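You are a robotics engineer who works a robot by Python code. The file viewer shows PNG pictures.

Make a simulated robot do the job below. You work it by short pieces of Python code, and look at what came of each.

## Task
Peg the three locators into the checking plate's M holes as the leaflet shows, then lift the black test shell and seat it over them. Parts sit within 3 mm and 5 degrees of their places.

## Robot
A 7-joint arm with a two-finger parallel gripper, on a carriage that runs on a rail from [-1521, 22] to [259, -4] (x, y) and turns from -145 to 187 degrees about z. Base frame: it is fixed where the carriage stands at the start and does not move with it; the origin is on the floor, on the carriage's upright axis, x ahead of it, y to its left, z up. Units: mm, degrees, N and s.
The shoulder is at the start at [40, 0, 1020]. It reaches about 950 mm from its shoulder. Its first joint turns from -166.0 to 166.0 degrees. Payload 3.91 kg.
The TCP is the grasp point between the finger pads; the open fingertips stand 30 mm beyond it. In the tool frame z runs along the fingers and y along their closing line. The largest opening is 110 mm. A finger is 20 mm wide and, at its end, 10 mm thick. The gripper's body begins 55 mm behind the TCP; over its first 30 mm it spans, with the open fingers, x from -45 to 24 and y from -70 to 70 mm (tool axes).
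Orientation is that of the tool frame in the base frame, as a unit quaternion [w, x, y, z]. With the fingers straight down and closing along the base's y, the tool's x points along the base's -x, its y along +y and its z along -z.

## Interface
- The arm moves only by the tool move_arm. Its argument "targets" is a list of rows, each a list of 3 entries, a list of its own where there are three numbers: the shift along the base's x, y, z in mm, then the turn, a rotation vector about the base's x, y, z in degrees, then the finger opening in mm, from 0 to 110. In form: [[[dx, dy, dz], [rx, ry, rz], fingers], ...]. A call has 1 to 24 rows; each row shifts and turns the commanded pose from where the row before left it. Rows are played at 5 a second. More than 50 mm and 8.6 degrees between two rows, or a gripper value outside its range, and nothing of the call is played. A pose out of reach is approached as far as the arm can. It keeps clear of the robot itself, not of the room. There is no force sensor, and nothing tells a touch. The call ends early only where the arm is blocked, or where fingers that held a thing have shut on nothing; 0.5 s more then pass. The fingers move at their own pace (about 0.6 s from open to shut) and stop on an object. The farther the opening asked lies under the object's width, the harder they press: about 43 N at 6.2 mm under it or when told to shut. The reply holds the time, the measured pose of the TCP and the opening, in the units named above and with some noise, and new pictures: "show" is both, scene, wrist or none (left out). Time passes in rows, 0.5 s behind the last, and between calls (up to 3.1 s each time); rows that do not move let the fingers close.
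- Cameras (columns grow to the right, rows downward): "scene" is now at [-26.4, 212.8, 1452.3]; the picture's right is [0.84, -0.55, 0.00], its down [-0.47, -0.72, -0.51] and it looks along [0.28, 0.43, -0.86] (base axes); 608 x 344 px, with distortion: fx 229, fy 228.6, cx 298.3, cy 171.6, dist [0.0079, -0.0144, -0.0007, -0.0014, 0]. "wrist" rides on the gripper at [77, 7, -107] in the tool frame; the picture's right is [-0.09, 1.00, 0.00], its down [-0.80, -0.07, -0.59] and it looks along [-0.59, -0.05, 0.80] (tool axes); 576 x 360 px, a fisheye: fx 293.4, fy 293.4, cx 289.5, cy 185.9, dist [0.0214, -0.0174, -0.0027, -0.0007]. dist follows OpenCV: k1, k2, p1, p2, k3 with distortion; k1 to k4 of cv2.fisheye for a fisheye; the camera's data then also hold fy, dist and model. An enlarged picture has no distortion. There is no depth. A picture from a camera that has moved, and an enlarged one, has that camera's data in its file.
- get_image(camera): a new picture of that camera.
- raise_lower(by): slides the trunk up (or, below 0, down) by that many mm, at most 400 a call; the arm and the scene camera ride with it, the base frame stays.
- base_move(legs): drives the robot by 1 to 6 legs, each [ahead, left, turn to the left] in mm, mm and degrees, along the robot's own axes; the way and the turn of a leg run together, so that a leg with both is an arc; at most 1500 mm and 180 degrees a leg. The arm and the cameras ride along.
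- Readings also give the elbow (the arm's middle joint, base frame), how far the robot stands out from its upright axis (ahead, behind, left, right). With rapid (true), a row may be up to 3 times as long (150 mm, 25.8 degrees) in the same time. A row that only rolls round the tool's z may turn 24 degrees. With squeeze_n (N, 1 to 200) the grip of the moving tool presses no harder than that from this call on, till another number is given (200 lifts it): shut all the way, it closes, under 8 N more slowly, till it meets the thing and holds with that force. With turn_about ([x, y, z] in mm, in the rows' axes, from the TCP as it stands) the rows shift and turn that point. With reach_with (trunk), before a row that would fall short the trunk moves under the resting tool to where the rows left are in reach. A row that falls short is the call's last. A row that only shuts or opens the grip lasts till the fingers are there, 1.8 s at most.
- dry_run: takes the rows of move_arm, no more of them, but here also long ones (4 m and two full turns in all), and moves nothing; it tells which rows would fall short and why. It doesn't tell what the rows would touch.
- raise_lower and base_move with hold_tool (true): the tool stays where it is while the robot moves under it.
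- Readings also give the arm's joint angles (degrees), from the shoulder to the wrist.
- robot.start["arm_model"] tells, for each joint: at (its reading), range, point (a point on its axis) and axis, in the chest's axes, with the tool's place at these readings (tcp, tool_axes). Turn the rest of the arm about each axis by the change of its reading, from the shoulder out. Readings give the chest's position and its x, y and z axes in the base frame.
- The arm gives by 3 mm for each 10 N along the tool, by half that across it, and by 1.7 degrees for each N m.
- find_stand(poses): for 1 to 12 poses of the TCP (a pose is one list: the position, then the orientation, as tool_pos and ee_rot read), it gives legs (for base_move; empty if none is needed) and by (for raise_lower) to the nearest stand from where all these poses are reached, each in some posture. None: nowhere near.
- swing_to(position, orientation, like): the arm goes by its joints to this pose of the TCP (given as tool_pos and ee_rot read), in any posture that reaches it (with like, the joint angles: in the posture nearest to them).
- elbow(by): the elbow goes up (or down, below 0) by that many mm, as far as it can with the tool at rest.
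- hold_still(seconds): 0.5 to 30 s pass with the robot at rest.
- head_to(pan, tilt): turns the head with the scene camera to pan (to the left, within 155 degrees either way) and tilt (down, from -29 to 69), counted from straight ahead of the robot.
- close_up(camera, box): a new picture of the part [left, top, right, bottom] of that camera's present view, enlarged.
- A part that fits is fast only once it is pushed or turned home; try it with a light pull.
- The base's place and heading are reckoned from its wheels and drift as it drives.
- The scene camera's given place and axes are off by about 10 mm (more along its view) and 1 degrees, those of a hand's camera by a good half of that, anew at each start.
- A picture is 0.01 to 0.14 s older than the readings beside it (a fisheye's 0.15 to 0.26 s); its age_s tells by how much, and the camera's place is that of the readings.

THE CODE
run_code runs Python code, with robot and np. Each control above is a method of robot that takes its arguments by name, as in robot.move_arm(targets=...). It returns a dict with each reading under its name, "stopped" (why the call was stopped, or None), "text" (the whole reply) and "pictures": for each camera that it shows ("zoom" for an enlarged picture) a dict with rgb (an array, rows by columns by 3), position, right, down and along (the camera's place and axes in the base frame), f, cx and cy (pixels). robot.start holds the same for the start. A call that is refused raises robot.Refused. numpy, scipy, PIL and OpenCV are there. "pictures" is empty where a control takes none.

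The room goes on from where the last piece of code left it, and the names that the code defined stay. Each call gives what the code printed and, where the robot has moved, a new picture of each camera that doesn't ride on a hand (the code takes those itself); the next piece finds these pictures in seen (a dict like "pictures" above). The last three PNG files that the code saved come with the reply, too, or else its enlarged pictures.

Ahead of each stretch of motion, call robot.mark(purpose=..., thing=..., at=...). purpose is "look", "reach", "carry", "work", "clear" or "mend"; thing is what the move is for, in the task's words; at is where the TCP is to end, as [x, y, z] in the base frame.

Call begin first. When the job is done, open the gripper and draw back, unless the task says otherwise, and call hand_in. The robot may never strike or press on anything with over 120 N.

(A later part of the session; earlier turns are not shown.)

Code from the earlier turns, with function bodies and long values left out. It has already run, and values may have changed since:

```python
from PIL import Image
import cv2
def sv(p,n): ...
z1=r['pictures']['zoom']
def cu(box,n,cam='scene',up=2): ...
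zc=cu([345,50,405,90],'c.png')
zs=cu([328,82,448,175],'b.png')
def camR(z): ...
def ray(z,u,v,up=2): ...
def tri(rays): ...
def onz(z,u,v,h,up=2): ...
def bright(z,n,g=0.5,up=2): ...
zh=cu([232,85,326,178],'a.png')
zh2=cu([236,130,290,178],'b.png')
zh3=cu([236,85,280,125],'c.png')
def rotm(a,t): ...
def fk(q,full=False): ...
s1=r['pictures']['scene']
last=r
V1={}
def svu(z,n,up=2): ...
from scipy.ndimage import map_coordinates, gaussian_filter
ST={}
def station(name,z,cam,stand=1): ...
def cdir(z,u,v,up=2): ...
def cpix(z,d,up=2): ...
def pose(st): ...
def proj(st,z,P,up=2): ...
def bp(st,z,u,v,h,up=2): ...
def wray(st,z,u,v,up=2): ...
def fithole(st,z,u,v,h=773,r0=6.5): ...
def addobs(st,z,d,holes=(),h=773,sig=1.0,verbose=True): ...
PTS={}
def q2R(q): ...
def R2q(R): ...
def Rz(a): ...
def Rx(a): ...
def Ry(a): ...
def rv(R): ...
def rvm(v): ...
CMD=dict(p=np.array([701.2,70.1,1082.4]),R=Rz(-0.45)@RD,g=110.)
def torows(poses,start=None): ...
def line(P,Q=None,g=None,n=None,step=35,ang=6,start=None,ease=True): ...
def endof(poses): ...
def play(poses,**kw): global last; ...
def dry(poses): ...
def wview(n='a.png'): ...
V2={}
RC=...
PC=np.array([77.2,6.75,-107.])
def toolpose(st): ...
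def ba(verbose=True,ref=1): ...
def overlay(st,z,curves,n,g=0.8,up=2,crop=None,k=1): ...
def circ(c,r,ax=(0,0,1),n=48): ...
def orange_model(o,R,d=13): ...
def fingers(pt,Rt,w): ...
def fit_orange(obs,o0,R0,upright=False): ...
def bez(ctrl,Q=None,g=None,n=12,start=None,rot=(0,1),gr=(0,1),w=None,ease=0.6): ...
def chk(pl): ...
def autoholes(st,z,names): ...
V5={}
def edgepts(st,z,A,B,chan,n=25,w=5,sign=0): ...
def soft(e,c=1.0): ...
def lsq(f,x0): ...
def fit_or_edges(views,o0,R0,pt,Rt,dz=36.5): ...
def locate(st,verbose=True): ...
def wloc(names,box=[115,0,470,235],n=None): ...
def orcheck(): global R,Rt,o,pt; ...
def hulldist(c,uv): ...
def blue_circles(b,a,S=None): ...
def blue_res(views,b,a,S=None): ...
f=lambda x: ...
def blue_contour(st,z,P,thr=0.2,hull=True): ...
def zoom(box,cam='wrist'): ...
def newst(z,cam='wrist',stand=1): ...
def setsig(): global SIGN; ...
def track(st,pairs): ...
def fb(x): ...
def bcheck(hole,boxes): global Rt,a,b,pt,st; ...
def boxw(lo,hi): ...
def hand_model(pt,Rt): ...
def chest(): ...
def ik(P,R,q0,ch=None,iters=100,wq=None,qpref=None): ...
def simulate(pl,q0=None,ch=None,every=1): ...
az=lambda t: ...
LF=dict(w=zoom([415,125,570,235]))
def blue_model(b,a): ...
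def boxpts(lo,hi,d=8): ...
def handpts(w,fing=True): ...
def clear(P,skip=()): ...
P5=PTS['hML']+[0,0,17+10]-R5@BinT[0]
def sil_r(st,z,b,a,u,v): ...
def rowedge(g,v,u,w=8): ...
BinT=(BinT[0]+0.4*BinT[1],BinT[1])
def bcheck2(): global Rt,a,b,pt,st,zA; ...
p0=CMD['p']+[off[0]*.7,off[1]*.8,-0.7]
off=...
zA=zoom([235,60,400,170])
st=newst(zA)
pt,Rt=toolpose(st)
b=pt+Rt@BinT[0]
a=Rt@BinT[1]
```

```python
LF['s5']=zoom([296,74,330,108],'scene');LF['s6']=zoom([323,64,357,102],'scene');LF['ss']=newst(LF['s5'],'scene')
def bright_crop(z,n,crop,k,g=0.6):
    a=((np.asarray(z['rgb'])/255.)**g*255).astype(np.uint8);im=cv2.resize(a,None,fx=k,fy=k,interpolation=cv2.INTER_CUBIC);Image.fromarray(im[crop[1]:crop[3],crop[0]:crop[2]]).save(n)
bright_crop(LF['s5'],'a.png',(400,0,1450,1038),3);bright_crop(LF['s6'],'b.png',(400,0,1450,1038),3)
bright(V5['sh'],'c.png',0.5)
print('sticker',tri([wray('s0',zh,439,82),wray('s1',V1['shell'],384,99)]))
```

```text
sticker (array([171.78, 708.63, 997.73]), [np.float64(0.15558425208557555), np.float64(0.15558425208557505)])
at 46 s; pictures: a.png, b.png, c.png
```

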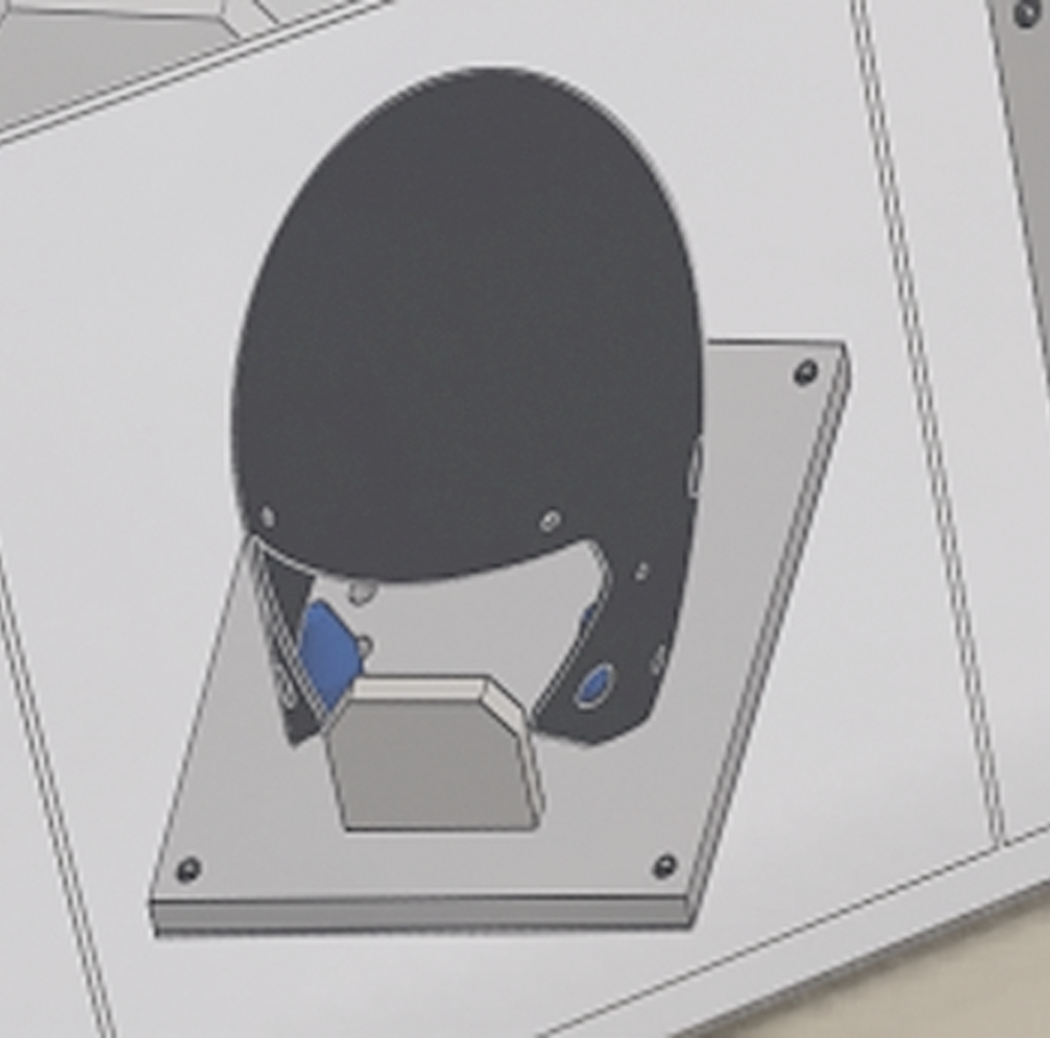

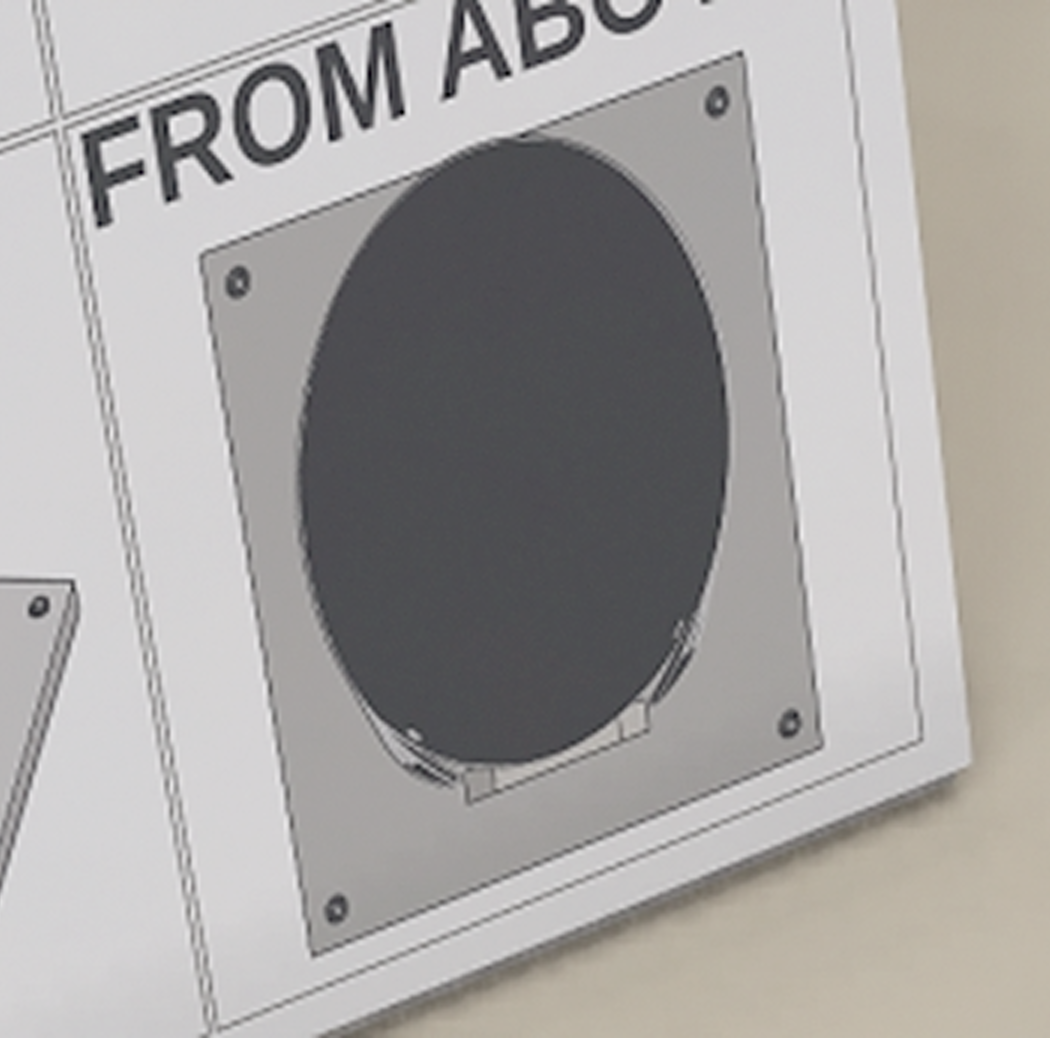

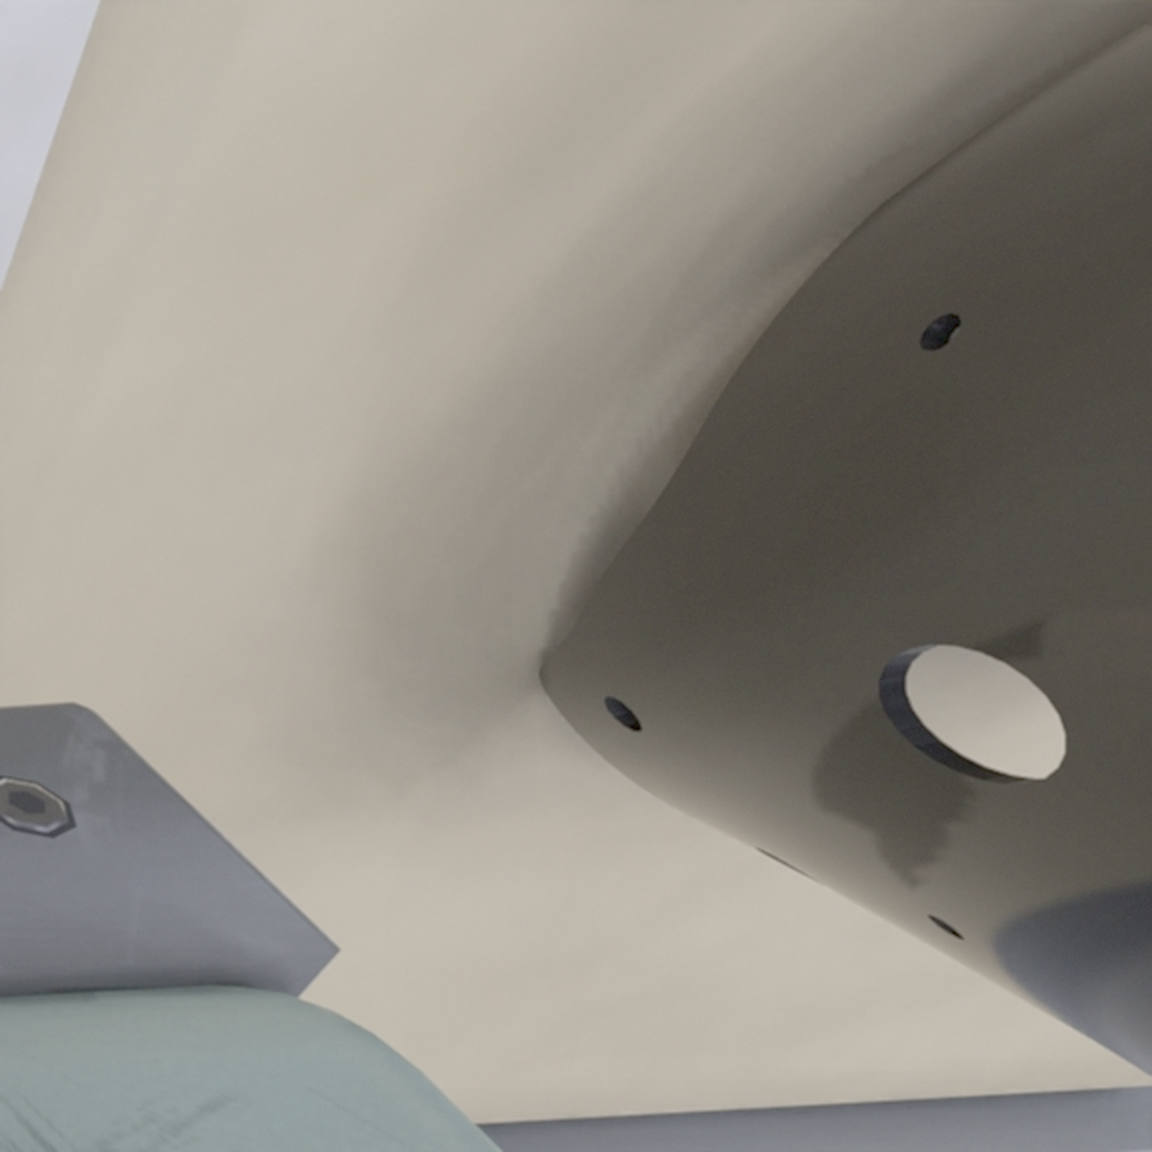

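```python
PO=np.mean([PTS[k] for k in('cFL','cFR','cBL','cBR')],0);ex=(PTS['hMR']-PTS['hML'])+(PTS['hLR']-PTS['hLL']);PYAW=np.degrees(np.arctan2(ex[1],ex[0]));PR=Rz(PYAW);print(PO,PYAW)
toP=lambda P:(np.array(P)-PO)@PR
for k in ('hML','hMR','hSL','hLL','hMs','hMb','hSs','hSb','cFL','cBR'):print(k,toP(PTS[k]))
print([toP(p) for p in ([561.59,408.29,884.03],[561.91,421.35,885.34],[629.79,408.51,884.57],[629.88,420.68,884.83],[545.23,409.65,860.68])])
print(toP(bp('s1',V1['plate'],654,503,801.5)),toP(bp('w1',V1['w_pl'],503,836,801.5)))
# leaflet plane
c1=tri([wray('s0',zs,130,158),wray('s1',V1['plate'],172,133),wray(LF['st'],LF['w'],1097,319)]);print(c1)
c2=tri([wray('s0',zc,1099,342),wray('s1',V1['leaf5'],1093,404),wray('w2',V2['bl'],848,877)]);print(c2)
c3=tri([wray('s0',zc,773,44),wray('s1',V1['leaf5'],568,35)]);c4=tri([wray('s0',zc,88,287),wray('s1',V1['leaf4'],263,182),wray(LF['st'],LF['w'],866,797)]);print(c3,c4)
ctl=tri([wray('s0',z1,152,65,1),wray('s1',s1,241.5,39.5,1) if False else (pose('s1')[0],pose('s1')[1]@camR(s1).T@ray(s1,241.5,39.5,1)[1])]);print(ctl)
LO=c1[0];Lx=c2[0]-LO;Lx[2]=0;Lx/=np.linalg.norm(Lx);Ly=c4[0]-LO;Ly-=Lx*(Ly@Lx);Ly/=np.linalg.norm(Ly);Ln=np.cross(Lx,Ly);print(Lx,Ly,(c3[0]-LO)@Ln)
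def leaf(st,z,u,v,up=2):
    p,d=wray(st,z,u,v,up);P=p+d*((LO-p)@Ln)/(d@Ln);return np.array([(P-LO)@Lx,(P-LO)@Ly])
L5=lambda u,v:leaf(LF['ss'],LF['s5'],u+400,v,3)
L6=lambda u,v:leaf(LF['ss'],LF['s6'],u+400,v,3)
print([L6(*p) for p in((313,957),(823,745),(743,52),(200,255))])
H6=cv2.getPerspectiveTransform(np.float32([(313,957),(823,745),(743,52),(200,255)]),np.float32([(-140,-150),(140,-150),(140,150),(-140,150)]))
im=cv2.resize(((np.asarray(LF['s6']['rgb'])/255.)**.6*255).astype(np.uint8),None,fx=3,fy=3,interpolation=cv2.INTER_CUBIC)[:,400:]
A=np.array([[3,0,480],[0,-3,510],[0,0,1.]]);top=cv2.warpPerspective(im,A@H6,(960,1020))
for x in range(-140,141,20): cv2.line(top,(480+3*x,0),(480+3*x,1020),(0,200,0) if x else (255,0,0),1)
for y in range(-160,161,20): cv2.line(top,(0,510-3*y),(960,510-3*y),(0,200,0) if y else (255,0,0),1)
Image.fromarray(top).save('a.png')
```

```text
[596.87 519.56 801.52] -0.7996132912431942
hML [-71.77 -44.89  -0.  ]
hMR [ 71.43 -44.9   -0.01]
hSL [-68.19 -14.84  -0.  ]
hLL [-74.2   15.19   0.  ]
hMs [-16.12  70.3   -0.  ]
hMb [15.92 70.31 -0.  ]
hSs [-16.13  48.28  -0.01]
hSb [15.92 48.28 -0.01]
cFL [-140.29 -150.08   -0.  ]
cBR [140.22 150.38   0.  ]
[array([ -33.72, -111.75,   82.51]), array([-33.59, -98.69,  83.82]), array([  34.47, -110.58,   83.05]), array([ 34.39, -98.41,  83.31]), array([ -50.1 , -110.62,   59.16])]
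[ -46.79 -111.55   -0.02] [  49.63 -107.72   -0.02]
(array([475.57, 752.28, 784.39]), [np.float64(1.3069457249951573), np.float64(0.9933158684373526), np.float64(2.219044485917539)])
(array([884.94, 709.32, 800.16]), [np.float64(7.607724305679789), np.float64(5.737637165065437), np.float64(4.762083329734428)])
(array([662.78, 687.08, 992.32]), [np.float64(13.139180251445781), np.float64(13.139180251445762)]) (array([520.16, 778.54, 915.49]), [np.float64(44.60718601791104), np.float64(45.157954016132166), np.float64(15.854760501656251)])
(array([ 494.49,  913.62, 1037.18]), [np.float64(1.7150716236154757), np.float64(1.714846939822202)])
[ 0.99 -0.1   0.  ] [0.02 0.23 0.97] 91.61323770455873
[array([287.26,  21.03]), array([379.15,  24.73]), array([355.27, 137.04]), array([266.9 , 134.43])]
at 46 s; pictures: a.png
```

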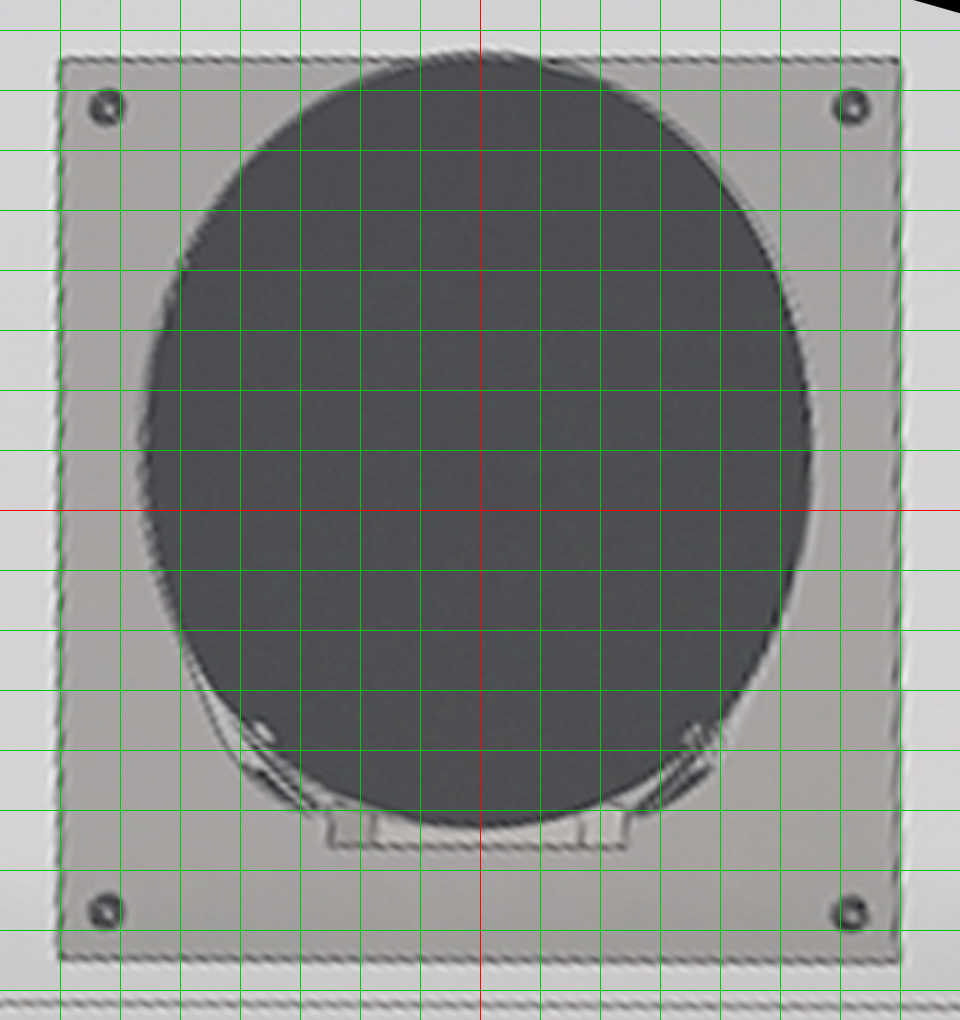

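```python
LO=c1[0]
def leafR(x): return Rz(x[0])@Rx(90-x[1])
def leaf(st,z,u,v,up,RL):
    p,d=wray(st,z,u,v,up);n=RL[:,2];P=p+d*((LO-p)@n)/(d@n);return ((P-LO)@RL)[:2]
K3=[(-140,-150,0),(-140,-150,-23),(140,-150,0),(140,-150,-23),(140,150,0),(-50,-111.5,0),(50,-111.5,0),(-34,-111.5,83.5),(34,-111.5,83.5),(-34,-98.5,83.5),(34,-98.5,83.5),(-74.2,15.2,0)]
U5=[(151,900),(157,936),(684,897),(693,930),(843,343),(347,829),(535,828),(347,700),(480,701),(356,675),(487,677),(361,593)]
W5=[(1049,571),(1026,525),(240,489),(222,452),(217,987),(749,617),(469,585),(777,755),(583,727),(775,780),(580,751),(785,867)]
W4=[(988,536),(975,506),(295,528),(281,502),(198,868),(716,586),(477,580),(721,678),(555,669),(717,695),(549,687),(710,754)]
T6=[(313,957),(823,745),(743,52),(200,255)];K6=np.array([(-140,-150),(140,-150),(140,150),(-140,150)])
def ortho(az_,el): 
    R=Rz(az_);return np.array([R[:,0],R[:,1]*np.sin(np.radians(el))+np.array([0,0,np.cos(np.radians(el))])])
def fl(x):
    RL=leafR(x[:2]);M=ortho(x[2],x[3]);X=np.array(K3)@M.T
    e=[(np.array([leaf(LF['ss'],LF['s5'],u+400,v,3,RL) for u,v in U5])-x[5:7])/x[4]-X,(np.array([leaf(LF['ss'],LF['s6'],u+400,v,3,RL) for u,v in T6])-x[8:10])/x[7]-K6,
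       (np.array([leaf(LF['st2'],LF['w5'],u,v,2,RL) for u,v in W5])-x[11:13])/x[10]-X,(np.array([leaf(LF['st2'],LF['w4'],u,v,2,RL) for u,v in W4])-x[14:16])/x[13]-X]
    return np.concatenate(e).ravel()
s=lsq(fl,[0,20,20,40,.3,200,60,.3,330,60,.3,200,60,.25,70,60]);print(s.x,np.abs(s.fun).max(),s.fun.std());xl=s.x;RL=leafR(xl[:2]);M5=ortho(xl[2],xl[3])
u5=lambda u,v:(leaf(LF['ss'],LF['s5'],u+400,v,3,RL)-xl[5:7])/xl[4]
w5_=lambda u,v:(leaf(LF['st2'],LF['w5'],u,v,2,RL)-xl[11:13])/xl[10]
w4_=lambda u,v:(leaf(LF['st2'],LF['w4'],u,v,2,RL)-xl[14:16])/xl[13]
def sym(f,L,R_):
    A=np.vstack([M5*[-1,1,1],M5]);b=np.concatenate([f(*L),f(*R_)]);P=np.linalg.lstsq(A,b,rcond=None)[0];return P,np.abs(A@P-b).max().round(1)
for nm,L,R_ in (('browhole',(267,516),(550,520)),('browcorner',(252,537),(588,541)),('cheekhole',(287,692),(596,685)),('tip',(325,731),(528,724)),('low',(293,746),(596,745))): print('s5',nm,*sym(u5,L,R_))
for nm,L,R_ in (('browhole',(944,963),(537,893)),('browcorner',(964,950),(480,866)),('cheekhole',(880,787),(428,721)),('tip',(806,731),(505,693)),('low',(851,718),(410,660))): print('w5',nm,*sym(w5_,L,R_))
for nm,L,R_ in (('browhole',(862,867),(514,835)),('browcorner',(880,854),(468,820)),('cheekhole',(830,748),(446,724)),('tip',(774,716),(518,704)),('low',(819,705),(443,684))): print('w4',nm,*sym(w4_,L,R_))
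print('leaflet corners',[LO+RL@np.append(leaf('s1',V1['leaf5'],1093,404,2,RL),0)],[ (lambda p,d:p+d*((LO-p)@RL[:,2])/(d@RL[:,2]))(pose('s1')[0],pose('s1')[1]@camR(s1).T@ray(s1,u,v,1)[1]) for u,v in((241.5,39.5),(349,9))],bp('s1',V1['leaf4'],102,281,779))
```

```text
[ -3.78  29.83  24.87  47.88   0.3  209.57  58.31   0.34 344.82  60.74   0.3  209.65  59.76   0.22  74.53  45.49] 1.2690818868683067 0.551474082165683
s5 browhole [ 71.95 -74.05 156.68] 0.1
s5 browcorner [ 85.67 -65.62 133.02] 0.1
s5 cheekhole [ 79.61 -76.9   49.85] 1.4
s5 tip [  52.29 -103.79   57.02] 1.3
s5 low [ 78.53 -86.97  24.59] 0.0
w5 browhole [ 71.45 -73.83 154.3 ] 0.9
w5 browcorner [ 85.38 -64.62 131.84] 0.5
w5 cheekhole [ 80.18 -77.67  53.06] 0.3
w5 tip [  53.06 -101.89   55.21] 0.9
w5 low [ 78.28 -87.31  24.84] 0.5
w4 browhole [ 71.75 -73.67 203.72] 0.1
w4 browcorner [ 85.39 -64.12 179.64] 0.8
w4 cheekhole [ 79.64 -77.25 100.37] 0.3
w4 tip [  52.56 -100.69  103.74] 0.8
w4 low [ 77.7  -89.62  76.34] 0.1
leaflet corners [array([895.18, 723.28, 782.17])] [array([ 489.8 ,  901.81, 1046.25]), array([ 907.09,  872.82, 1043.78])] [488.69 943.54 779.  ]
at 46 s; pictures: none, as the robot has not moved
```

```python
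from scipy.interpolate import splprep,splev
def refine_curve(z,pts,closed=False,n=60,w=5,up=2,g=0.5):
    pts=(np.array(pts,float)+.5)/up-.5
    if closed: pts=np.vstack([pts,pts[:1]])
    tck,_=splprep(pts.T,s=0,per=closed,k=min(3,len(pts)-1));t=np.linspace(0,1,n,endpoint=not closed);P=np.array(splev(t,tck)).T;T=np.array(splev(t,tck,der=1)).T;T/=np.linalg.norm(T,axis=1)[:,None];N=np.stack([-T[:,1],T[:,0]],1)
    if w>0:
        I=gaussian_filter((np.asarray(z['rgb']).mean(2)/255.)**g,0.8);s_=np.linspace(-w,w,61)/up;Q=P[:,None]+s_[None,:,None]*N[:,None]
        G=np.abs(np.gradient(map_coordinates(I,[Q[...,1],Q[...,0]],order=3,mode='nearest'),axis=1));P=Q[np.arange(n),G.argmax(1)]
    return (P+.5)*up-.5
def rays_of(st,z,P,up=2):
    p,R=pose(st);D=cdir(z,P[:,0],P[:,1],up)@R.T;return np.tile(p,(len(D),1)),D
sil0=refine_curve(zh,[(570,42),(680,62),(780,130),(860,235),(899,350),(890,460),(830,550),(740,616),(620,645),(510,628),(410,575),(355,500),(335,420),(315,310),(325,210),(375,122),(470,60)],True)
sil1=refine_curve(V1['shell'],[(570,46),(700,73),(820,158),(900,270),(934,400),(900,530),(810,618),(670,657),(540,635),(420,570),(320,465),(277,320),(297,200),(360,112),(460,60)],True)
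sil5=refine_curve(V5['sh'],[(560,715),(620,775),(700,818),(800,868),(950,956),(1050,1016),(1140,1068)],n=20)
SIL=[rays_of('s0',zh,sil0),rays_of('s1',V1['shell'],sil1),rays_of('w5',V5['sh'],sil5)]
v5=np.cross(M5[0],M5[1])
def oray(f,P): O=np.array([f(*p) for p in P])@M5;return O+1000*v5,np.tile(-v5,(len(O),1))
LS5=oray(u5,[(243,520),(233,430),(243,330),(280,225),(340,140),(420,83),(495,68),(580,92),(650,165),(692,265),(705,380),(700,480),(690,570),(670,660),(650,715),(265,620),(280,700)])
topP=np.array([(0,153),(30,149),(60,133.5),(80,113),(100,78),(109,45),(111.5,20),(109,-5),(100,-42),(40,-98),(20,-104),(0,-106)],float)
LS6=(np.c_[topP,np.full(len(topP),1000.)],np.tile([0,0,-1.],(len(topP),1)))
FEAT=dict(browhole=[71.7,-74,155.3],browcorner=[85.5,-65,132],cheekhole=[80,-77.4,52],tip=[52.6,-102,56],low=[78,-88,25.5],ear=[110,20,100],small=[97,-40,100],smalllow=[98,-40,35],rear=[80,70,40],sticker=[0,-50,220])
FOBS_SH=[('s0',zh,'sticker',0,(439,82)),('s1',V1['shell'],'sticker',0,(384,99)),('s0',zh2,'ear',1,(529,454)),('s0',zh2,'smalllow',1,(409,413)),('s0',zh2,'small',1,(351,264)),('s0',zh2,'rear',1,(780,594)),('s0',zh3,'browhole',1,(286,665)),
 ('w5',V5['sh'],'ear',-1,(972,713)),('w5',V5['sh'],'smalllow',-1,(623,713)),('w5',V5['sh'],'small',-1,(946,927)),('w5',V5['sh'],'rear',-1,(940,331))]
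LOBS=[('ear',w5_(360,911)),('small',w5_(400,825)),('smalllow',w5_(351,734)),('ear',u5(697,466)),('small',u5(642,570)),('smalllow',u5(658,659))]
free=['ear','small','smalllow','rear','sticker']
SC=np.array([0,20,115.]);EXP=[(i,j,k) for i in (0,2,4,6) for j in range(7) for k in range(7) if i+j+k in(5,6)]
def basis(d): return np.stack([d[...,0]**i*d[...,1]**j*d[...,2]**k for i,j,k in EXP],-1)
def fib(n): i=np.arange(n)+.5;z_=1-2*i/n;ph=np.pi*(1+5**.5)*i;return np.stack([np.sqrt(1-z_*z_)*np.cos(ph),np.sqrt(1-z_*z_)*np.sin(ph),z_],1)
Dn=fib(1500);B0=basis(Dn)
def lap(D,h=0.05):
    e1=np.cross(D,[0.3,0.5,0.81]);e1/=np.linalg.norm(e1,axis=1)[:,None];e2=np.cross(D,e1);return (sum(basis(D*np.cos(h)+e*np.sin(h)) for e in(e1,-e1,e2,-e2))-4*basis(D))/h/h
REG=np.linalg.qr(lap(Dn)+2*B0)[1]/np.sqrt(len(Dn))
C0=np.linalg.lstsq(B0,1/np.sqrt(((Dn/[111,130,125])**2).sum(1)),rcond=None)[0];CS=C0.copy()
def sdf(P,C=None):
    d=P-SC;r=np.linalg.norm(d,axis=-1);return r-basis(d/r[...,None])@(CS if C is None else C)
def tangent_t(O,D):
    t=((SC-O)*D).sum(1)[:,None]+np.linspace(-90,90,61);f=sdf(O[:,None]+t[...,None]*D[:,None]);return t[np.arange(len(O)),f.argmin(1)]
x=np.concatenate([[185,650,190],np.ravel([FEAT[k] for k in free]),CS]);ZT=779.
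for it in range(4):
    So=np.array([x[0],x[1],ZT]);SR=Rz(x[2])
    WP=np.concatenate([O+D*tangent_t((O-So)@SR,D@SR)[:,None] for O,D in SIL]);LP=np.concatenate([O+D*tangent_t(O,D)[:,None] for O,D in (LS5,LS6)])
    def fs(x):
        So=np.array([x[0],x[1],ZT]);SR=Rz(x[2]);F=dict(FEAT);F.update({k:x[3+3*i:6+3*i] for i,k in enumerate(free)});C=x[18:]
        e=[]
        for st_,z_,k,sg,uv in FOBS_SH:
            p,d=wray(st_,z_,*uv);e.append(np.cross(So+SR@(np.array(F[k])*[sg,1,1])-p,d))
        e+=[M5@F[k]-uv for k,uv in LOBS]+[[F['sticker'][0]]]
        e+=[sdf(np.array(list(F.values()),float),C),soft(sdf((WP-So)@SR,C))*0.5,soft(sdf(LP,C))*0.7,REG@(C-C0)*0.03]
        return np.concatenate(e)
    s=lsq(fs,x);x=s.x;CS=x[18:]
FEAT.update({k:x[3+3*i:6+3*i] for i,k in enumerate(free)});So=np.array([x[0],x[1],ZT]);SR=Rz(x[2]);print(x[:3],{k:FEAT[k].round(1).tolist() for k in free});print(s.fun[:56].round(1),s.fun[56:-len(CS)].std())
def hit(O,D,last_=False):
    t=((SC-O)*D).sum(1)[:,None]+np.linspace(-200,200,801);f=sdf(O[:,None]+t[...,None]*D[:,None]);ins=f<0
    k=np.where(ins.any(1),(800-ins[:,::-1].argmax(1)) if last_ else ins.argmax(1),f.argmin(1));return O+D*t[np.arange(len(O)),k][:,None]
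print('brow',hit(*oray(w5_,[(860,896),(780,872),(700,861),(620,857),(540,861),(480,866),(455,845),(440,815),(455,775),(480,730),(505,693),(455,672),(410,660),(375,666),(348,678)])).round(0).tolist())
O,D=rays_of('w5',V5['sh'],np.array([(541,672),(590,595),(660,492),(735,372),(800,288),(880,205),(1000,120),(1145,25)],float));print('rim',hit((O-So)@SR,D@SR).round(0).tolist())
def surf(D): return SC+D*(basis(D)@CS)[...,None]
t=np.radians(np.arange(-60,200,15));print('profile',surf(np.stack([0*t,np.cos(t),np.sin(t)],1))[:,1:].round(0).tolist())
```

```text
[190.86 654.27 199.91] {'ear': [110.2, 20.9, 77.0], 'small': [99.6, -40.8, 84.0], 'smalllow': [98.9, -39.1, 23.3], 'rear': [87.3, 68.6, 34.5], 'sticker': [0.0, -56.8, 219.6]}
[-0.1  0.1  0.1  0.2 -0.2 -0.3 -0.1  0.3  0.2  0.2 -0.4 -0.2 -0.   0.3  0.2 -0.2  0.1  0.  -1.1  0.  -0.2  0.  -0.1 -0.2 -0.3 -0.3  0.1  0.1 -0.2 -0.7  0.
  0.  -0.  -0.3 -0.1 -0.1 -0.3  0.2 -0.4 -0.2  0.1  0.1 -0.   0.8 -0.3  0.   0.1  0.6 -1.9  1.2  3.6  0.9  0.8 -1.2  0.2 -0. ] 0.556469645383075
brow [[-44.0, -97.0, 147.0], [-15.0, -105.0, 150.0], [13.0, -104.0, 151.0], [41.0, -97.0, 149.0], [67.0, -82.0, 143.0], [85.0, -64.0, 132.0], [89.0, -60.0, 115.0], [89.0, -61.0, 97.0], [80.0, -75.0, 84.0], [66.0, -90.0, 69.0], [53.0, -101.0, 55.0], [66.0, -95.0, 38.0], [77.0, -84.0, 22.0], [86.0, -70.0, 11.0], [91.0, -48.0, -3.0]]
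rim [[-87.0, -58.0, -7.0], [-99.0, -11.0, 8.0], [-94.0, 20.0, 11.0], [-83.0, 44.0, 5.0], [-72.0, 57.0, 1.0], [-59.0, 68.0, -2.0], [-50.0, 82.0, 2.0], [-38.0, 94.0, 5.0]]
profile [[91.0, -7.0], [116.0, 19.0], [134.0, 49.0], [147.0, 81.0], [153.0, 115.0], [149.0, 149.0], [135.0, 181.0], [114.0, 209.0], [85.0, 228.0], [53.0, 239.0], [20.0, 244.0], [-14.0, 241.0], [-45.0, 228.0], [-72.0, 207.0], [-93.0, 180.0], [-106.0, 149.0], [-108.0, 115.0], [-109.0, 80.0]]
at 46 s; pictures: none, as the robot has not moved
```

```python
from scipy.spatial import cKDTree
ZE=[-10,0,11,23,38,56,69,84,97,115,132,143,149,151,152];YE=[-50,-55,-70,-86,-95,-102,-90,-75,-61,-60,-65,-82,-97,-106,-200]
def shell_cloud(n=30000):
    D=fib(n);P=surf(D);k=(P[:,2]>0)&(P[:,1]>np.interp(P[:,2],ZE,YE));return P[k],D[k]
SP,SD=shell_cloud();r2=((SP-SC)**2).sum(1);print('area m2',r2.sum()*4*np.pi/30000/1e6,'com',(SP*r2[:,None]).sum(0)/r2.sum());COM=(SP*r2[:,None]).sum(0)/r2.sum()
def snormal(P):
    g=np.stack([sdf(P+e*.5)-sdf(P-e*.5) for e in np.eye(3)],-1);return g/np.linalg.norm(g,axis=-1,keepdims=True)
TW=4.;SPI=SP-TW*snormal(SP);STREE=cKDTree(np.vstack([SP,SPI]))
def wallpt(y,z):
    xs=np.linspace(20,130,441);P=np.c_[xs,np.full(441,y),np.full(441,z)];return P[np.abs(sdf(P)).argmin()]
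def fixclear(P):
    # plate-frame clearance to blue, white, plate
    rr=np.hypot(np.abs(P[:,0])-71.6,P[:,1]+44.9);zz=np.linspace(0,60,31);db=np.hypot(np.maximum(rr[:,None]-np.interp(zz,[0,30,60],[16,16,6.5]),0),P[:,2:3]-zz).min()
    zz=np.linspace(0,84,29);dw=np.sqrt(np.maximum(np.abs(P[:,:1])-np.interp(zz,[0,60,84],[50,50,34]),0)**2+np.maximum(np.abs(P[:,1:2]+105)-7,0)**2+(P[:,2:3]-zz)**2).min()
    return round(db),round(dw),round(P[:,2].min())
BODY=handpts(20,False)
def grasp(y,z,beta,camup=True):
    c=wallpt(y,z);n=snormal(c);t=np.cross([0,0,1],n);t/=np.linalg.norm(t);u=np.cross(n,t)
    tz=t*np.cos(np.radians(beta))-u*np.sin(np.radians(beta));tx=np.cross(n,tz)*(1 if camup else -1);ty=np.cross(tz,tx)
    ss=np.arange(0,70.);Q=c-ss[:,None]*tz;h=ss[np.argmax(Q[:,1]<np.interp(Q[:,2],ZE,YE))]
    sag=max(sdf(c+h*tz),0)
    return c-n*(TW+sag)/2+(h-30)*tz,np.stack([tx,ty,tz],1),h,sag,c
for y,z in ((-70,55),(-62,55),(-62,65),(-55,65),(-55,75),(-48,70),(-48,80),(-40,80),(-40,90),(-35,95)):
  for beta in (15,25,35,45,55):
    P,Q,h,sag,c=grasp(y,z,beta);Bd=BODY@Q.T+P;ds=STREE.query(Bd)[0].min()
    M=np.cross(COM-c,[0,0,-9.81e-3])@Q
    if ds>3: print(y,z,beta,'half',h,'sag %.1f'%sag,'body-shell %.0f'%ds,'fix',fixclear(handpts(18)@Q.T+P),'Nm/kg',M,'az %.0f'%np.degrees(np.arctan2(Q[1,2],Q[0,2])))
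```

```text
area m2 0.1544847900878424 com [ -0.02  37.06 131.38]
-70 55 15 half 32.0 sag 6.0 body-shell 11 fix (0, 0, 25) Nm/kg [-0.3  -0.4  -1.26] az 55
-70 55 25 half 30.0 sag 5.2 body-shell 13 fix (0, 0, 31) Nm/kg [-0.52 -0.4  -1.19] az 54
-70 55 35 half 28.0 sag 4.3 body-shell 8 fix (0, 0, 29) Nm/kg [-0.71 -0.4  -1.08] az 53
-62 55 25 half 35.0 sag 6.6 body-shell 4 fix (0, 0, 29) Nm/kg [-0.5  -0.43 -1.15] az 60
-62 55 35 half 33.0 sag 5.7 body-shell 6 fix (0, 0, 26) Nm/kg [-0.69 -0.43 -1.05] az 59
-62 65 15 half 30.0 sag 4.7 body-shell 8 fix (0, 0, 35) Nm/kg [-0.29 -0.41 -1.22] az 59
-62 65 25 half 27.0 sag 3.7 body-shell 16 fix (0, 0, 42) Nm/kg [-0.49 -0.41 -1.15] az 58
-62 65 35 half 26.0 sag 3.2 body-shell 4 fix (0, 0, 40) Nm/kg [-0.69 -0.41 -1.05] az 57
-55 65 25 half 32.0 sag 4.8 body-shell 8 fix (0, 0, 40) Nm/kg [-0.48 -0.43 -1.12] az 63
-55 75 15 half 26.0 sag 3.0 body-shell 12 fix (1, 0, 47) Nm/kg [-0.28 -0.41 -1.19] az 63
-55 75 25 half 24.0 sag 2.4 body-shell 13 fix (0, 0, 54) Nm/kg [-0.48 -0.41 -1.12] az 62
-48 70 25 half 33.0 sag 4.5 body-shell 7 fix (0, 0, 45) Nm/kg [-0.47 -0.42 -1.09] az 66
-48 80 15 half 27.0 sag 2.8 body-shell 9 fix (8, 0, 52) Nm/kg [-0.28 -0.41 -1.16] az 66
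-48 80 25 half 25.0 sag 2.3 body-shell 7 fix (7, 0, 59) Nm/kg [-0.48 -0.41 -1.09] az 66
-40 80 25 half 31.0 sag 3.3 body-shell 8 fix (10, 3, 57) Nm/kg [-0.47 -0.4  -1.07] az 70
-40 90 15 half 25.0 sag 2.1 body-shell 10 fix (20, 1, 63) Nm/kg [-0.29 -0.38 -1.13] az 70
-35 95 15 half 29.0 sag 2.3 body-shell 6 fix (27, 5, 68) Nm/kg [-0.3  -0.35 -1.12] az 71
at 46 s; pictures: none, as the robot has not moved
```

```python
def handpts(w,fing=True):
    P=[boxpts([-24,-62,-100],[24,62,-55]),boxpts([-45,-18,-97],[-24,18,-60]),boxpts([-14,-14,-29],[14,14,0])@RC.T+PC,boxpts([30,-3,-128],[85,14,-112])]
    P+=[circ([0,0,z],43,n=24) for z in np.arange(-110,-246,-15)]
    if fing:
        for sg in(1,-1): P+=[boxpts([-10,w/2,-55],[10,w/2+15,10],5)*[1,sg,1],boxpts([-10,w/2,10],[10,w/2+10,30],5)*[1,sg,1]]
    return np.concatenate(P)
BODY=handpts(20,False);H18=handpts(18);out=[]
for y in range(-80,-34,5):
 for z in range(60,116,5):
  if y<np.interp(z,ZE,YE)+10: continue
  for beta in range(10,66,5):
   for cu_ in (True,False):
    P,Q,h,sag,c=grasp(y,z,beta,cu_)
    if h<12 or h>36: continue
    ds=STREE.query(BODY@Q.T+P,distance_upper_bound=40)[0].min()
    if ds<5: continue
    fc=fixclear(H18@Q.T+P)
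    if min(fc)>=4: out.append((min(ds,*fc),y,z,beta,cu_,h,round(sag,1),round(min(ds,40)),fc,(np.cross(COM-c,[0,0,-9.81e-3])@Q).round(2).tolist()))
for o_ in sorted(out,key=lambda o:-(min(o[0],14)+o[5]*1.0+o[3]*0.1))[:30]: print(o_[1:])
```

```text
(-40, 80, 25, True, np.float64(31.0), np.float64(3.3), 6, (10, 4, 57), [-0.47, -0.4, -1.07])
(-35, 95, 15, True, np.float64(29.0), np.float64(2.3), 6, (27, 8, 67), [-0.3, -0.35, -1.12])
(-40, 95, 15, True, np.float64(24.0), np.float64(1.7), 7, (26, 6, 68), [-0.3, -0.37, -1.13])
(-40, 100, 10, True, np.float64(23.0), np.float64(1.5), 10, (31, 5, 67), [-0.21, -0.36, -1.16])
(-45, 105, 10, True, np.float64(18.0), np.float64(1.0), 5, (35, 5, 73), [-0.21, -0.36, -1.17])
(-50, 90, 20, True, np.float64(16.0), np.float64(0.9), 6, (17, 5, 72), [-0.39, -0.39, -1.13])
(-55, 90, 20, True, np.float64(12.0), np.float64(0.7), 6, (16, 6, 73), [-0.4, -0.39, -1.15])
(-50, 95, 15, True, np.float64(13.0), np.float64(0.5), 9, (23, 5, 71), [-0.3, -0.38, -1.16])
(-50, 105, 10, True, np.float64(12.0), np.float64(0.6), 5, (34, 6, 74), [-0.21, -0.37, -1.19])
(-50, 105, 10, False, np.float64(12.0), np.float64(0.6), 5, (34, 10, 24), [0.21, 0.37, -1.19])
(-50, 100, 10, True, np.float64(13.0), np.float64(0.6), 11, (29, 4, 69), [-0.2, -0.38, -1.19])
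(-50, 100, 10, False, np.float64(13.0), np.float64(0.6), 8, (29, 4, 19), [0.2, 0.38, -1.19])
at 46 s; pictures: none, as the robot has not moved
```

```python
def Rtool(azi,slant,camup=True):
    tz=Rz(azi)@np.array([np.cos(np.radians(slant)),0,-np.sin(np.radians(slant))]);ty=Rz(azi)@np.array([0,-1. if camup else 1.,0]);return np.stack([np.cross(ty,tz),ty,tz],1)
print(Rtool(26,45,False).round(2).tolist(),CMD['R'].round(2).tolist(),last['elbow'])
EDGE=np.array([87.,-60,106]);GW=14
def hookpose(E,azi,slant,gap=0,over=20):
    Q=Rtool(azi,slant);return E-Q[:,1]*(GW/2+11+gap)+Q[:,2]*(over-30),Q
def dragpath(E0,n=16,L=350,v0=280,v1=318,a0=28,a1=30,slant=15):
    E=E0.copy();out=[]
    t=np.arange(0,n+1)/n;u=0.6*t+0.4*(3*t*t-2*t**3)
    for i in range(n):
        m=(u[i]+u[i+1])/2;E=E+Rz(v0+(v1-v0)*m*m)@[L*(u[i+1]-u[i]),0,0];out.append((*hookpose(E,a0+(a1-a0)*u[i+1],slant),GW))
    return out
def simdrag(start,pl,So,yaw,mu,c,cy,check=False):
    So=So.copy();prev=start;log=[]
    for P,Q,g in pl:
        for k in range(1,21):
            Pk=prev[0]+(P-prev[0])*k/20;Qk=rvm(rv(Q@prev[1].T)*k/20)@prev[1];Pj=prev[0]+(P-prev[0])*(k-1)/20
            n=Qk[:2,1];t=np.array([-n[1],n[0]]);E=(So+Rz(yaw)@EDGE)[:2];C=(So+Rz(yaw)@[0,cy,0])[:2];r=E-C
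            pen=(Pk[:2]-E)@n+GW/2+11
            if pen<=0: continue
            rp=np.array([-r[1],r[0]]);A=np.eye(2)+np.outer(rp,rp)/c**2
            f=np.linalg.solve(A,pen*n+((Pk-Pj)[:2]@t)*t)
            if abs(f@t)>mu*(f@n): f=n+np.sign(f@t)*mu*t;f*=pen/(n@A@f)
            dy=np.degrees(rp@f/c**2);yaw+=dy;So[:2]=C+f-(Rz(yaw)@[0,cy,0])[:2]
        prev=(P,Q);over=30-((So+Rz(yaw)@EDGE-P)@Q)[2]
        log.append((round(yaw-199.9),round(over))+((round(STREE.query((BODY@Q.T+P-So)@Rz(yaw))[0].min()),) if check else ()))
    return So,yaw,log
E0=So+SR@EDGE;h0=hookpose(E0,28,15);dp=dragpath(E0);print(E0,h0[0],dp[-1][0])
for mu,c,cy in((1,88,35),(0.3,88,35),(0.6,75,25),(0.6,105,40)): print(mu,c,*simdrag(h0,dp,So,199.9,mu,c,cy,True))
Se,ye,_=simdrag(h0,dp,So,199.9,.6,88,35)
Pgs,Qgs,h,sag,c=grasp(-42,83,21)
pre=hookpose(E0,28,15,gap=10)
plan=[]
q=np.array(last['joint angles'])
way=[(np.array([476,452,875.]),CMD['R'])]+[(np.array(p,float),Rtool(27,45-30*t,False)@Rz(-180*t)) for p,t in(((400,440,910),.15),((300,440,925),.3),((200,445,925),.45),((100,470,920),.6),((40,540,910),.75),((25,620,900),.9))]+[pre,h0]+[d[:2] for d in dp[3::4]]
way+=[(Se+Rz(ye)@Pgs,Rz(ye)@Qgs)]
for t in np.linspace(0,1,7):
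    O=Se*(1-t)+PO*t;O[2]=PO[2]+100;Y=Rz(ye*(1-t)+(360+PYAW)*t);way.append((O+Y@Pgs,Y@Qgs))
way.append((PO+PR@Pgs,PR@Qgs));way=[(p,Q,20) for p,Q in way]
simulate(way);print(len(way));dry(way);
```

```text
[[-0.64, -0.44, 0.64], [-0.31, 0.9, 0.31], [-0.71, 0.0, -0.71]] [[-0.64, -0.44, 0.63], [-0.31, 0.9, 0.31], [-0.71, 0.0, -0.71]] [301.2, 255.5, 1301.2]
[ 88.63 681.06 885.  ] [ 71.65 692.42 887.59] [203.21 374.96 887.59]
1 88 [228.34 469.57 779.  ] 300.3612985628651 [(4, 20, 33), (8, 20, 37), (14, 20, 42), (20, 20, 47), (27, 20, 52), (34, 20, 56), (42, 20, 57), (50, 20, 56), (58, 20, 53), (65, 20, 49), (73, 20, 44), (80, 20, 37), (86, 20, 31), (92, 20, 24), (96, 20, 18), (100, 20, 12)]
0.3 88 [233.74 473.38 779.  ] 300.93505065697985 [(4, 20, 33), (8, 20, 37), (14, 20, 42), (20, 20, 47), (27, 20, 52), (34, 20, 56), (42, 20, 57), (50, 20, 56), (58, 20, 54), (65, 18, 51), (73, 17, 47), (80, 15, 42), (86, 14, 36), (92, 13, 30), (97, 13, 24), (101, 13, 18)]
0.6 75 [216.58 472.82 779.  ] 309.9617532608775 [(4, 20, 33), (10, 20, 38), (16, 20, 44), (23, 20, 49), (31, 20, 55), (40, 20, 57), (48, 20, 56), (57, 19, 54), (66, 18, 51), (74, 16, 47), (82, 14, 41), (89, 13, 33), (96, 13, 25), (101, 13, 17), (106, 13, 10), (110, 13, 6)]
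0.6 105 [249.62 465.7  779.  ] 288.5653310149526 [(3, 20, 32), (7, 20, 36), (12, 20, 40), (17, 20, 44), (23, 20, 49), (29, 20, 53), (36, 20, 56), (43, 20, 57), (49, 20, 56), (56, 20, 54), (63, 20, 51), (69, 20, 46), (75, 20, 42), (80, 20, 37), (85, 20, 32), (89, 20, 28)]
0 [476. 452. 875.] [-95.  30. -15. 127. -96.  29. 147.] 
1 [400. 440. 910.] [-105.   24.  -11.  131.  -87.   40.  119.] 
2 [300. 440. 925.] [-115.   25.   -4.  127.  -76.   54.   92.] 
3 [200. 445. 925.] [-122.   32.    2.  118.  -68.   67.   66.] 
4 [100. 470. 920.] [-127.   42.    7.  101.  -65.   80.   37.] 
5 [ 40. 540. 910.] [-128.   56.    8.   78.  -69.   89.    2.] 
6 [ 25. 620. 900.] [-127.   69.    7.   53.  -74.   94.  -37.] 
7 [ 67. 701. 888.] [-122.   83.    5.   27.  -79.   91.  -69.] 
8 [ 72. 692. 888.] [-122.   79.    5.   36.  -79.   90.  -64.] 
9 [ 85. 619. 888.] [-123.   64.    6.   67.  -78.   88.  -47.] 
10 [111. 522. 888.] [-125.   53.    7.   93.  -77.   87.  -32.] 
11 [155. 432. 888.] [-126.   45.    8.  114.  -76.   85.  -19.] 
12 [203. 375. 888.] [-125.   41.    9.  128.  -77.   83.  -10.] 
13 [239. 366. 863.] [-118.   43.    8.  122.  -63.   81.  -15.] 
14 [239. 366. 985.] [-117.   26.   10.  123.  -59.   88.  -29.] 
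15 [318. 378. 985.] [-111.   20.    6.  134.  -75.   76.  -30.] 
16 [396. 393. 985.] [-102.   16.   -0.  142.  -97.   64.  -27.] 
17 [473. 410. 985.] [ -92.   14.   -8.  144. -126.   53.  -20.] 
18 [548. 430. 985.] [ -79.   17.  -13.  140. -159.   46.   -8.] 
19 [621. 452. 985.] [   2.   42.   66.  131. -163.   45.  -51.] 
20 [691. 476. 985.] [  10.   59.   73.  117. -164.   27.  -74.] 
21 [691. 476. 885.] [  12.   86.   78.  117. -164.   36. -100.] 
22
would fall short: row 6, 7, 8, 9, 10, 11 (row 6: the arm would meet the robot's body; short by 67.0 mm and 20.0 degrees; another posture of the arm reaches the last pose; with reach_with the robot looks for a place from which the rows are in reach)
at 46 s; pictures: scene
```

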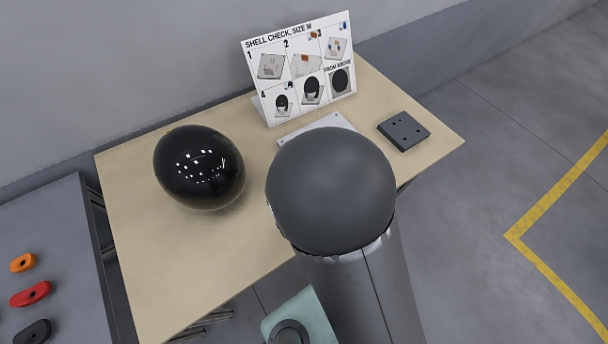

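```python
print('chest corners',[onz(s1,u,v,860,1)-[250,-3,0] for u,v in((262,325),(338,271),(356,280))])
def shellclear(P,So_,yaw): return round(STREE.query((P-So_)@Rz(yaw))[0].min())
p0=CMD['p']+[0,0,5.5];Rc=CMD['R']
pl=[(p0,Rc,22),(p0,Rc,52)]
pl+=line(p0-Rc[:,2]*42,None,None,n=2,start=endof(pl),ease=False)
pl+=bez([p0-Rc[:,2]*100,[415,395,925]],Rtool(15,35,False)@Rz(-30),30,n=5,start=endof(pl),ease=0.2);chk(pl)
cl=[(clear(handpts(g)@Q.T+P),shellclear(handpts(g)@Q.T+P,So,199.9)) for P,Q,g in pl];print(cl)
P,Q,g=pl[-1];ax=np.array([250,-3,0.])
tc=[shellclear((handpts(g)@Q.T+P-ax)@Rz(t).T+ax,So,199.9) for t in range(0,41,5)];print(tc)
r=dry(pl);assert min(tc)>35 and 'every row' in r['text']
robot.mark(purpose='clear',thing='second blue locator',at=[415,395,925])
play(pl)
robot.mark(purpose='reach',thing='black test shell',at=[72,692,888])
r=robot.base_move(legs=[[0,0,35]]);last=r;print(r['text'])
r=robot.head_to(pan=24,tilt=52);last=r;print(r['text'])
```

```text
chest corners [array([-107.54,  227.92,  860.  ]), array([ 95.93, 221.66, 860.  ]), array([118.82, 182.82, 860.  ])]
9 max step 24.2 max turn 6.1
[(('plate', 8), 133), (('plate', 8), 133), (('white', 17), 125), (('white', 21), 119), (('white', 32), 112), (('white', 53), 108), (('plate', 74), 108), (('plate', 85), 110), (('plate', 94), 112)]
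[112, 89, 68, 58, 56, 44, 48, 64, 87]
every row is in reach
t 48.5 stopped None | pos [413.6, 398.2, 926.1] err [-1.4  3.2  1.1] roterr [0.2  0.24 0.29] grip 29.8 q [-101.0, 22.3, -4.9, 134.0, -81.2, 52.9, 120.7] chest [251.5, -4.4, 1021.0]
clock: 51.1
tool_pos: [148.6, 417.7, 925.4]
ee_rot: [0.453, -0.573, 0.678, 0.083]
gripper_width: 29.8
joint angles: [-97.5, 22.4, -1.0, 133.8, -81.7, 54.3, 121.0]
elbow: [162.6, 151.0, 1357.9]
trunk travel left (down, up): [-465.0, 125.0]
robot x, y, heading: [246.9, -0.0, 34.9]
stands out: [246.0, 1674.0, 1256.0, 224.0]
chest position: [250.2, -4.0, 1019.6]
chest axes: [[0.8187, 0.5743, 0.0001], [-0.5743, 0.8187, 0.0], [-0.0001, -0.0001, 1.0]]
head pan, tilt: [56.7, 59.3]
clock: 52.5
tool_pos: [149.0, 417.8, 925.4]
ee_rot: [0.453, -0.573, 0.678, 0.083]
gripper_width: 29.8
joint angles: [-97.5, 22.4, -1.0, 133.9, -81.8, 54.3, 121.0]
elbow: [162.6, 151.0, 1357.9]
trunk travel left (down, up): [-465.0, 125.0]
robot x, y, heading: [246.9, -0.1, 34.9]
stands out: [246.0, 1675.0, 1255.0, 224.0]
chest position: [250.3, -4.0, 1019.6]
chest axes: [[0.8189, 0.5739, 0.0], [-0.5739, 0.8189, 0.0], [0.0, 0.0, 1.0]]
head pan, tilt: [24.1, 51.9]
at 52 s; pictures: scene
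```

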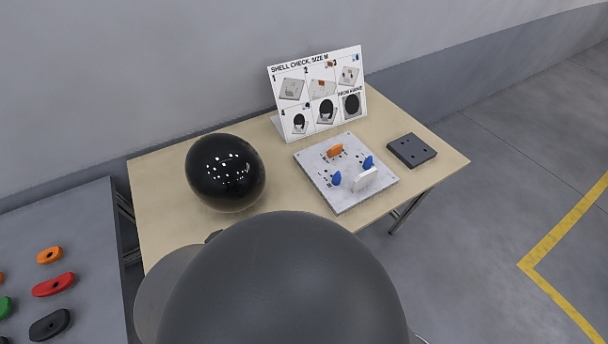

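```python
zP=zoom([290,125,440,220],'scene');ss=newst(zP,'scene',2)
overlay(ss,zP,[np.array([PTS[k] for k in('cFL','cFR','cBR','cBL','cFL')])]+[circ(PTS[k],6.5) for k in('hLL','hSs','hSb','hAL','hAR','hAb')],'a.png')
def on_surf(P): d=np.array(P,float)-SC;return surf(d/np.linalg.norm(d,axis=-1,keepdims=True))
EDG=np.array([[0,-105.5,151],[20,-103,150.5],[41,-97,149],[67,-82,143],[85.5,-65,132],[89,-60,115],[89,-61,97],[80,-75,84],[66,-90,69],[52.6,-102,56],[66,-95,38],[77.5,-86,23],[86,-70,11],[90,-55,0]],float)
def outline(st,O,R):
    p=(pose(st)[0]-O)@R;v=SC-p;v/=np.linalg.norm(v);e=circ([0,0,0],1,v,90);t=np.radians(np.linspace(-50,35,86))
    P=surf(e[:,None]*np.cos(t)[None,:,None]+v*np.sin(t)[None,:,None]);d=P-p;k=((d@v)/np.linalg.norm(d,axis=-1)).argmin(1);return P[np.arange(91),k]
def shell_model(st,O,R,outl=True):
    T=lambda P:np.array(P)@R.T+O;c=[(T(np.vstack([EDG[::-1]*[-1,1,1],EDG])),1)]
    if outl: c.append(T(outline(st,O,R)))
    for k,r_ in (('ear',12),('cheekhole',10),('small',3.5),('smalllow',4.5),('rear',4),('browhole',3.5),('sticker',14)):
        P=np.array(FEAT[k],float)
        for sg in(1,-1): c.append((T(circ(P,r_,snormal(P),24)*[sg,1,1]),2))
    return c
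zH=zoom([178,125,275,220],'scene');overlay(ss,zH,shell_model(ss,So,SR),'b.png',g=0.5)
w=wview('c.png')
```

```text
at 52 s; pictures: a.png, b.png, c.png
```

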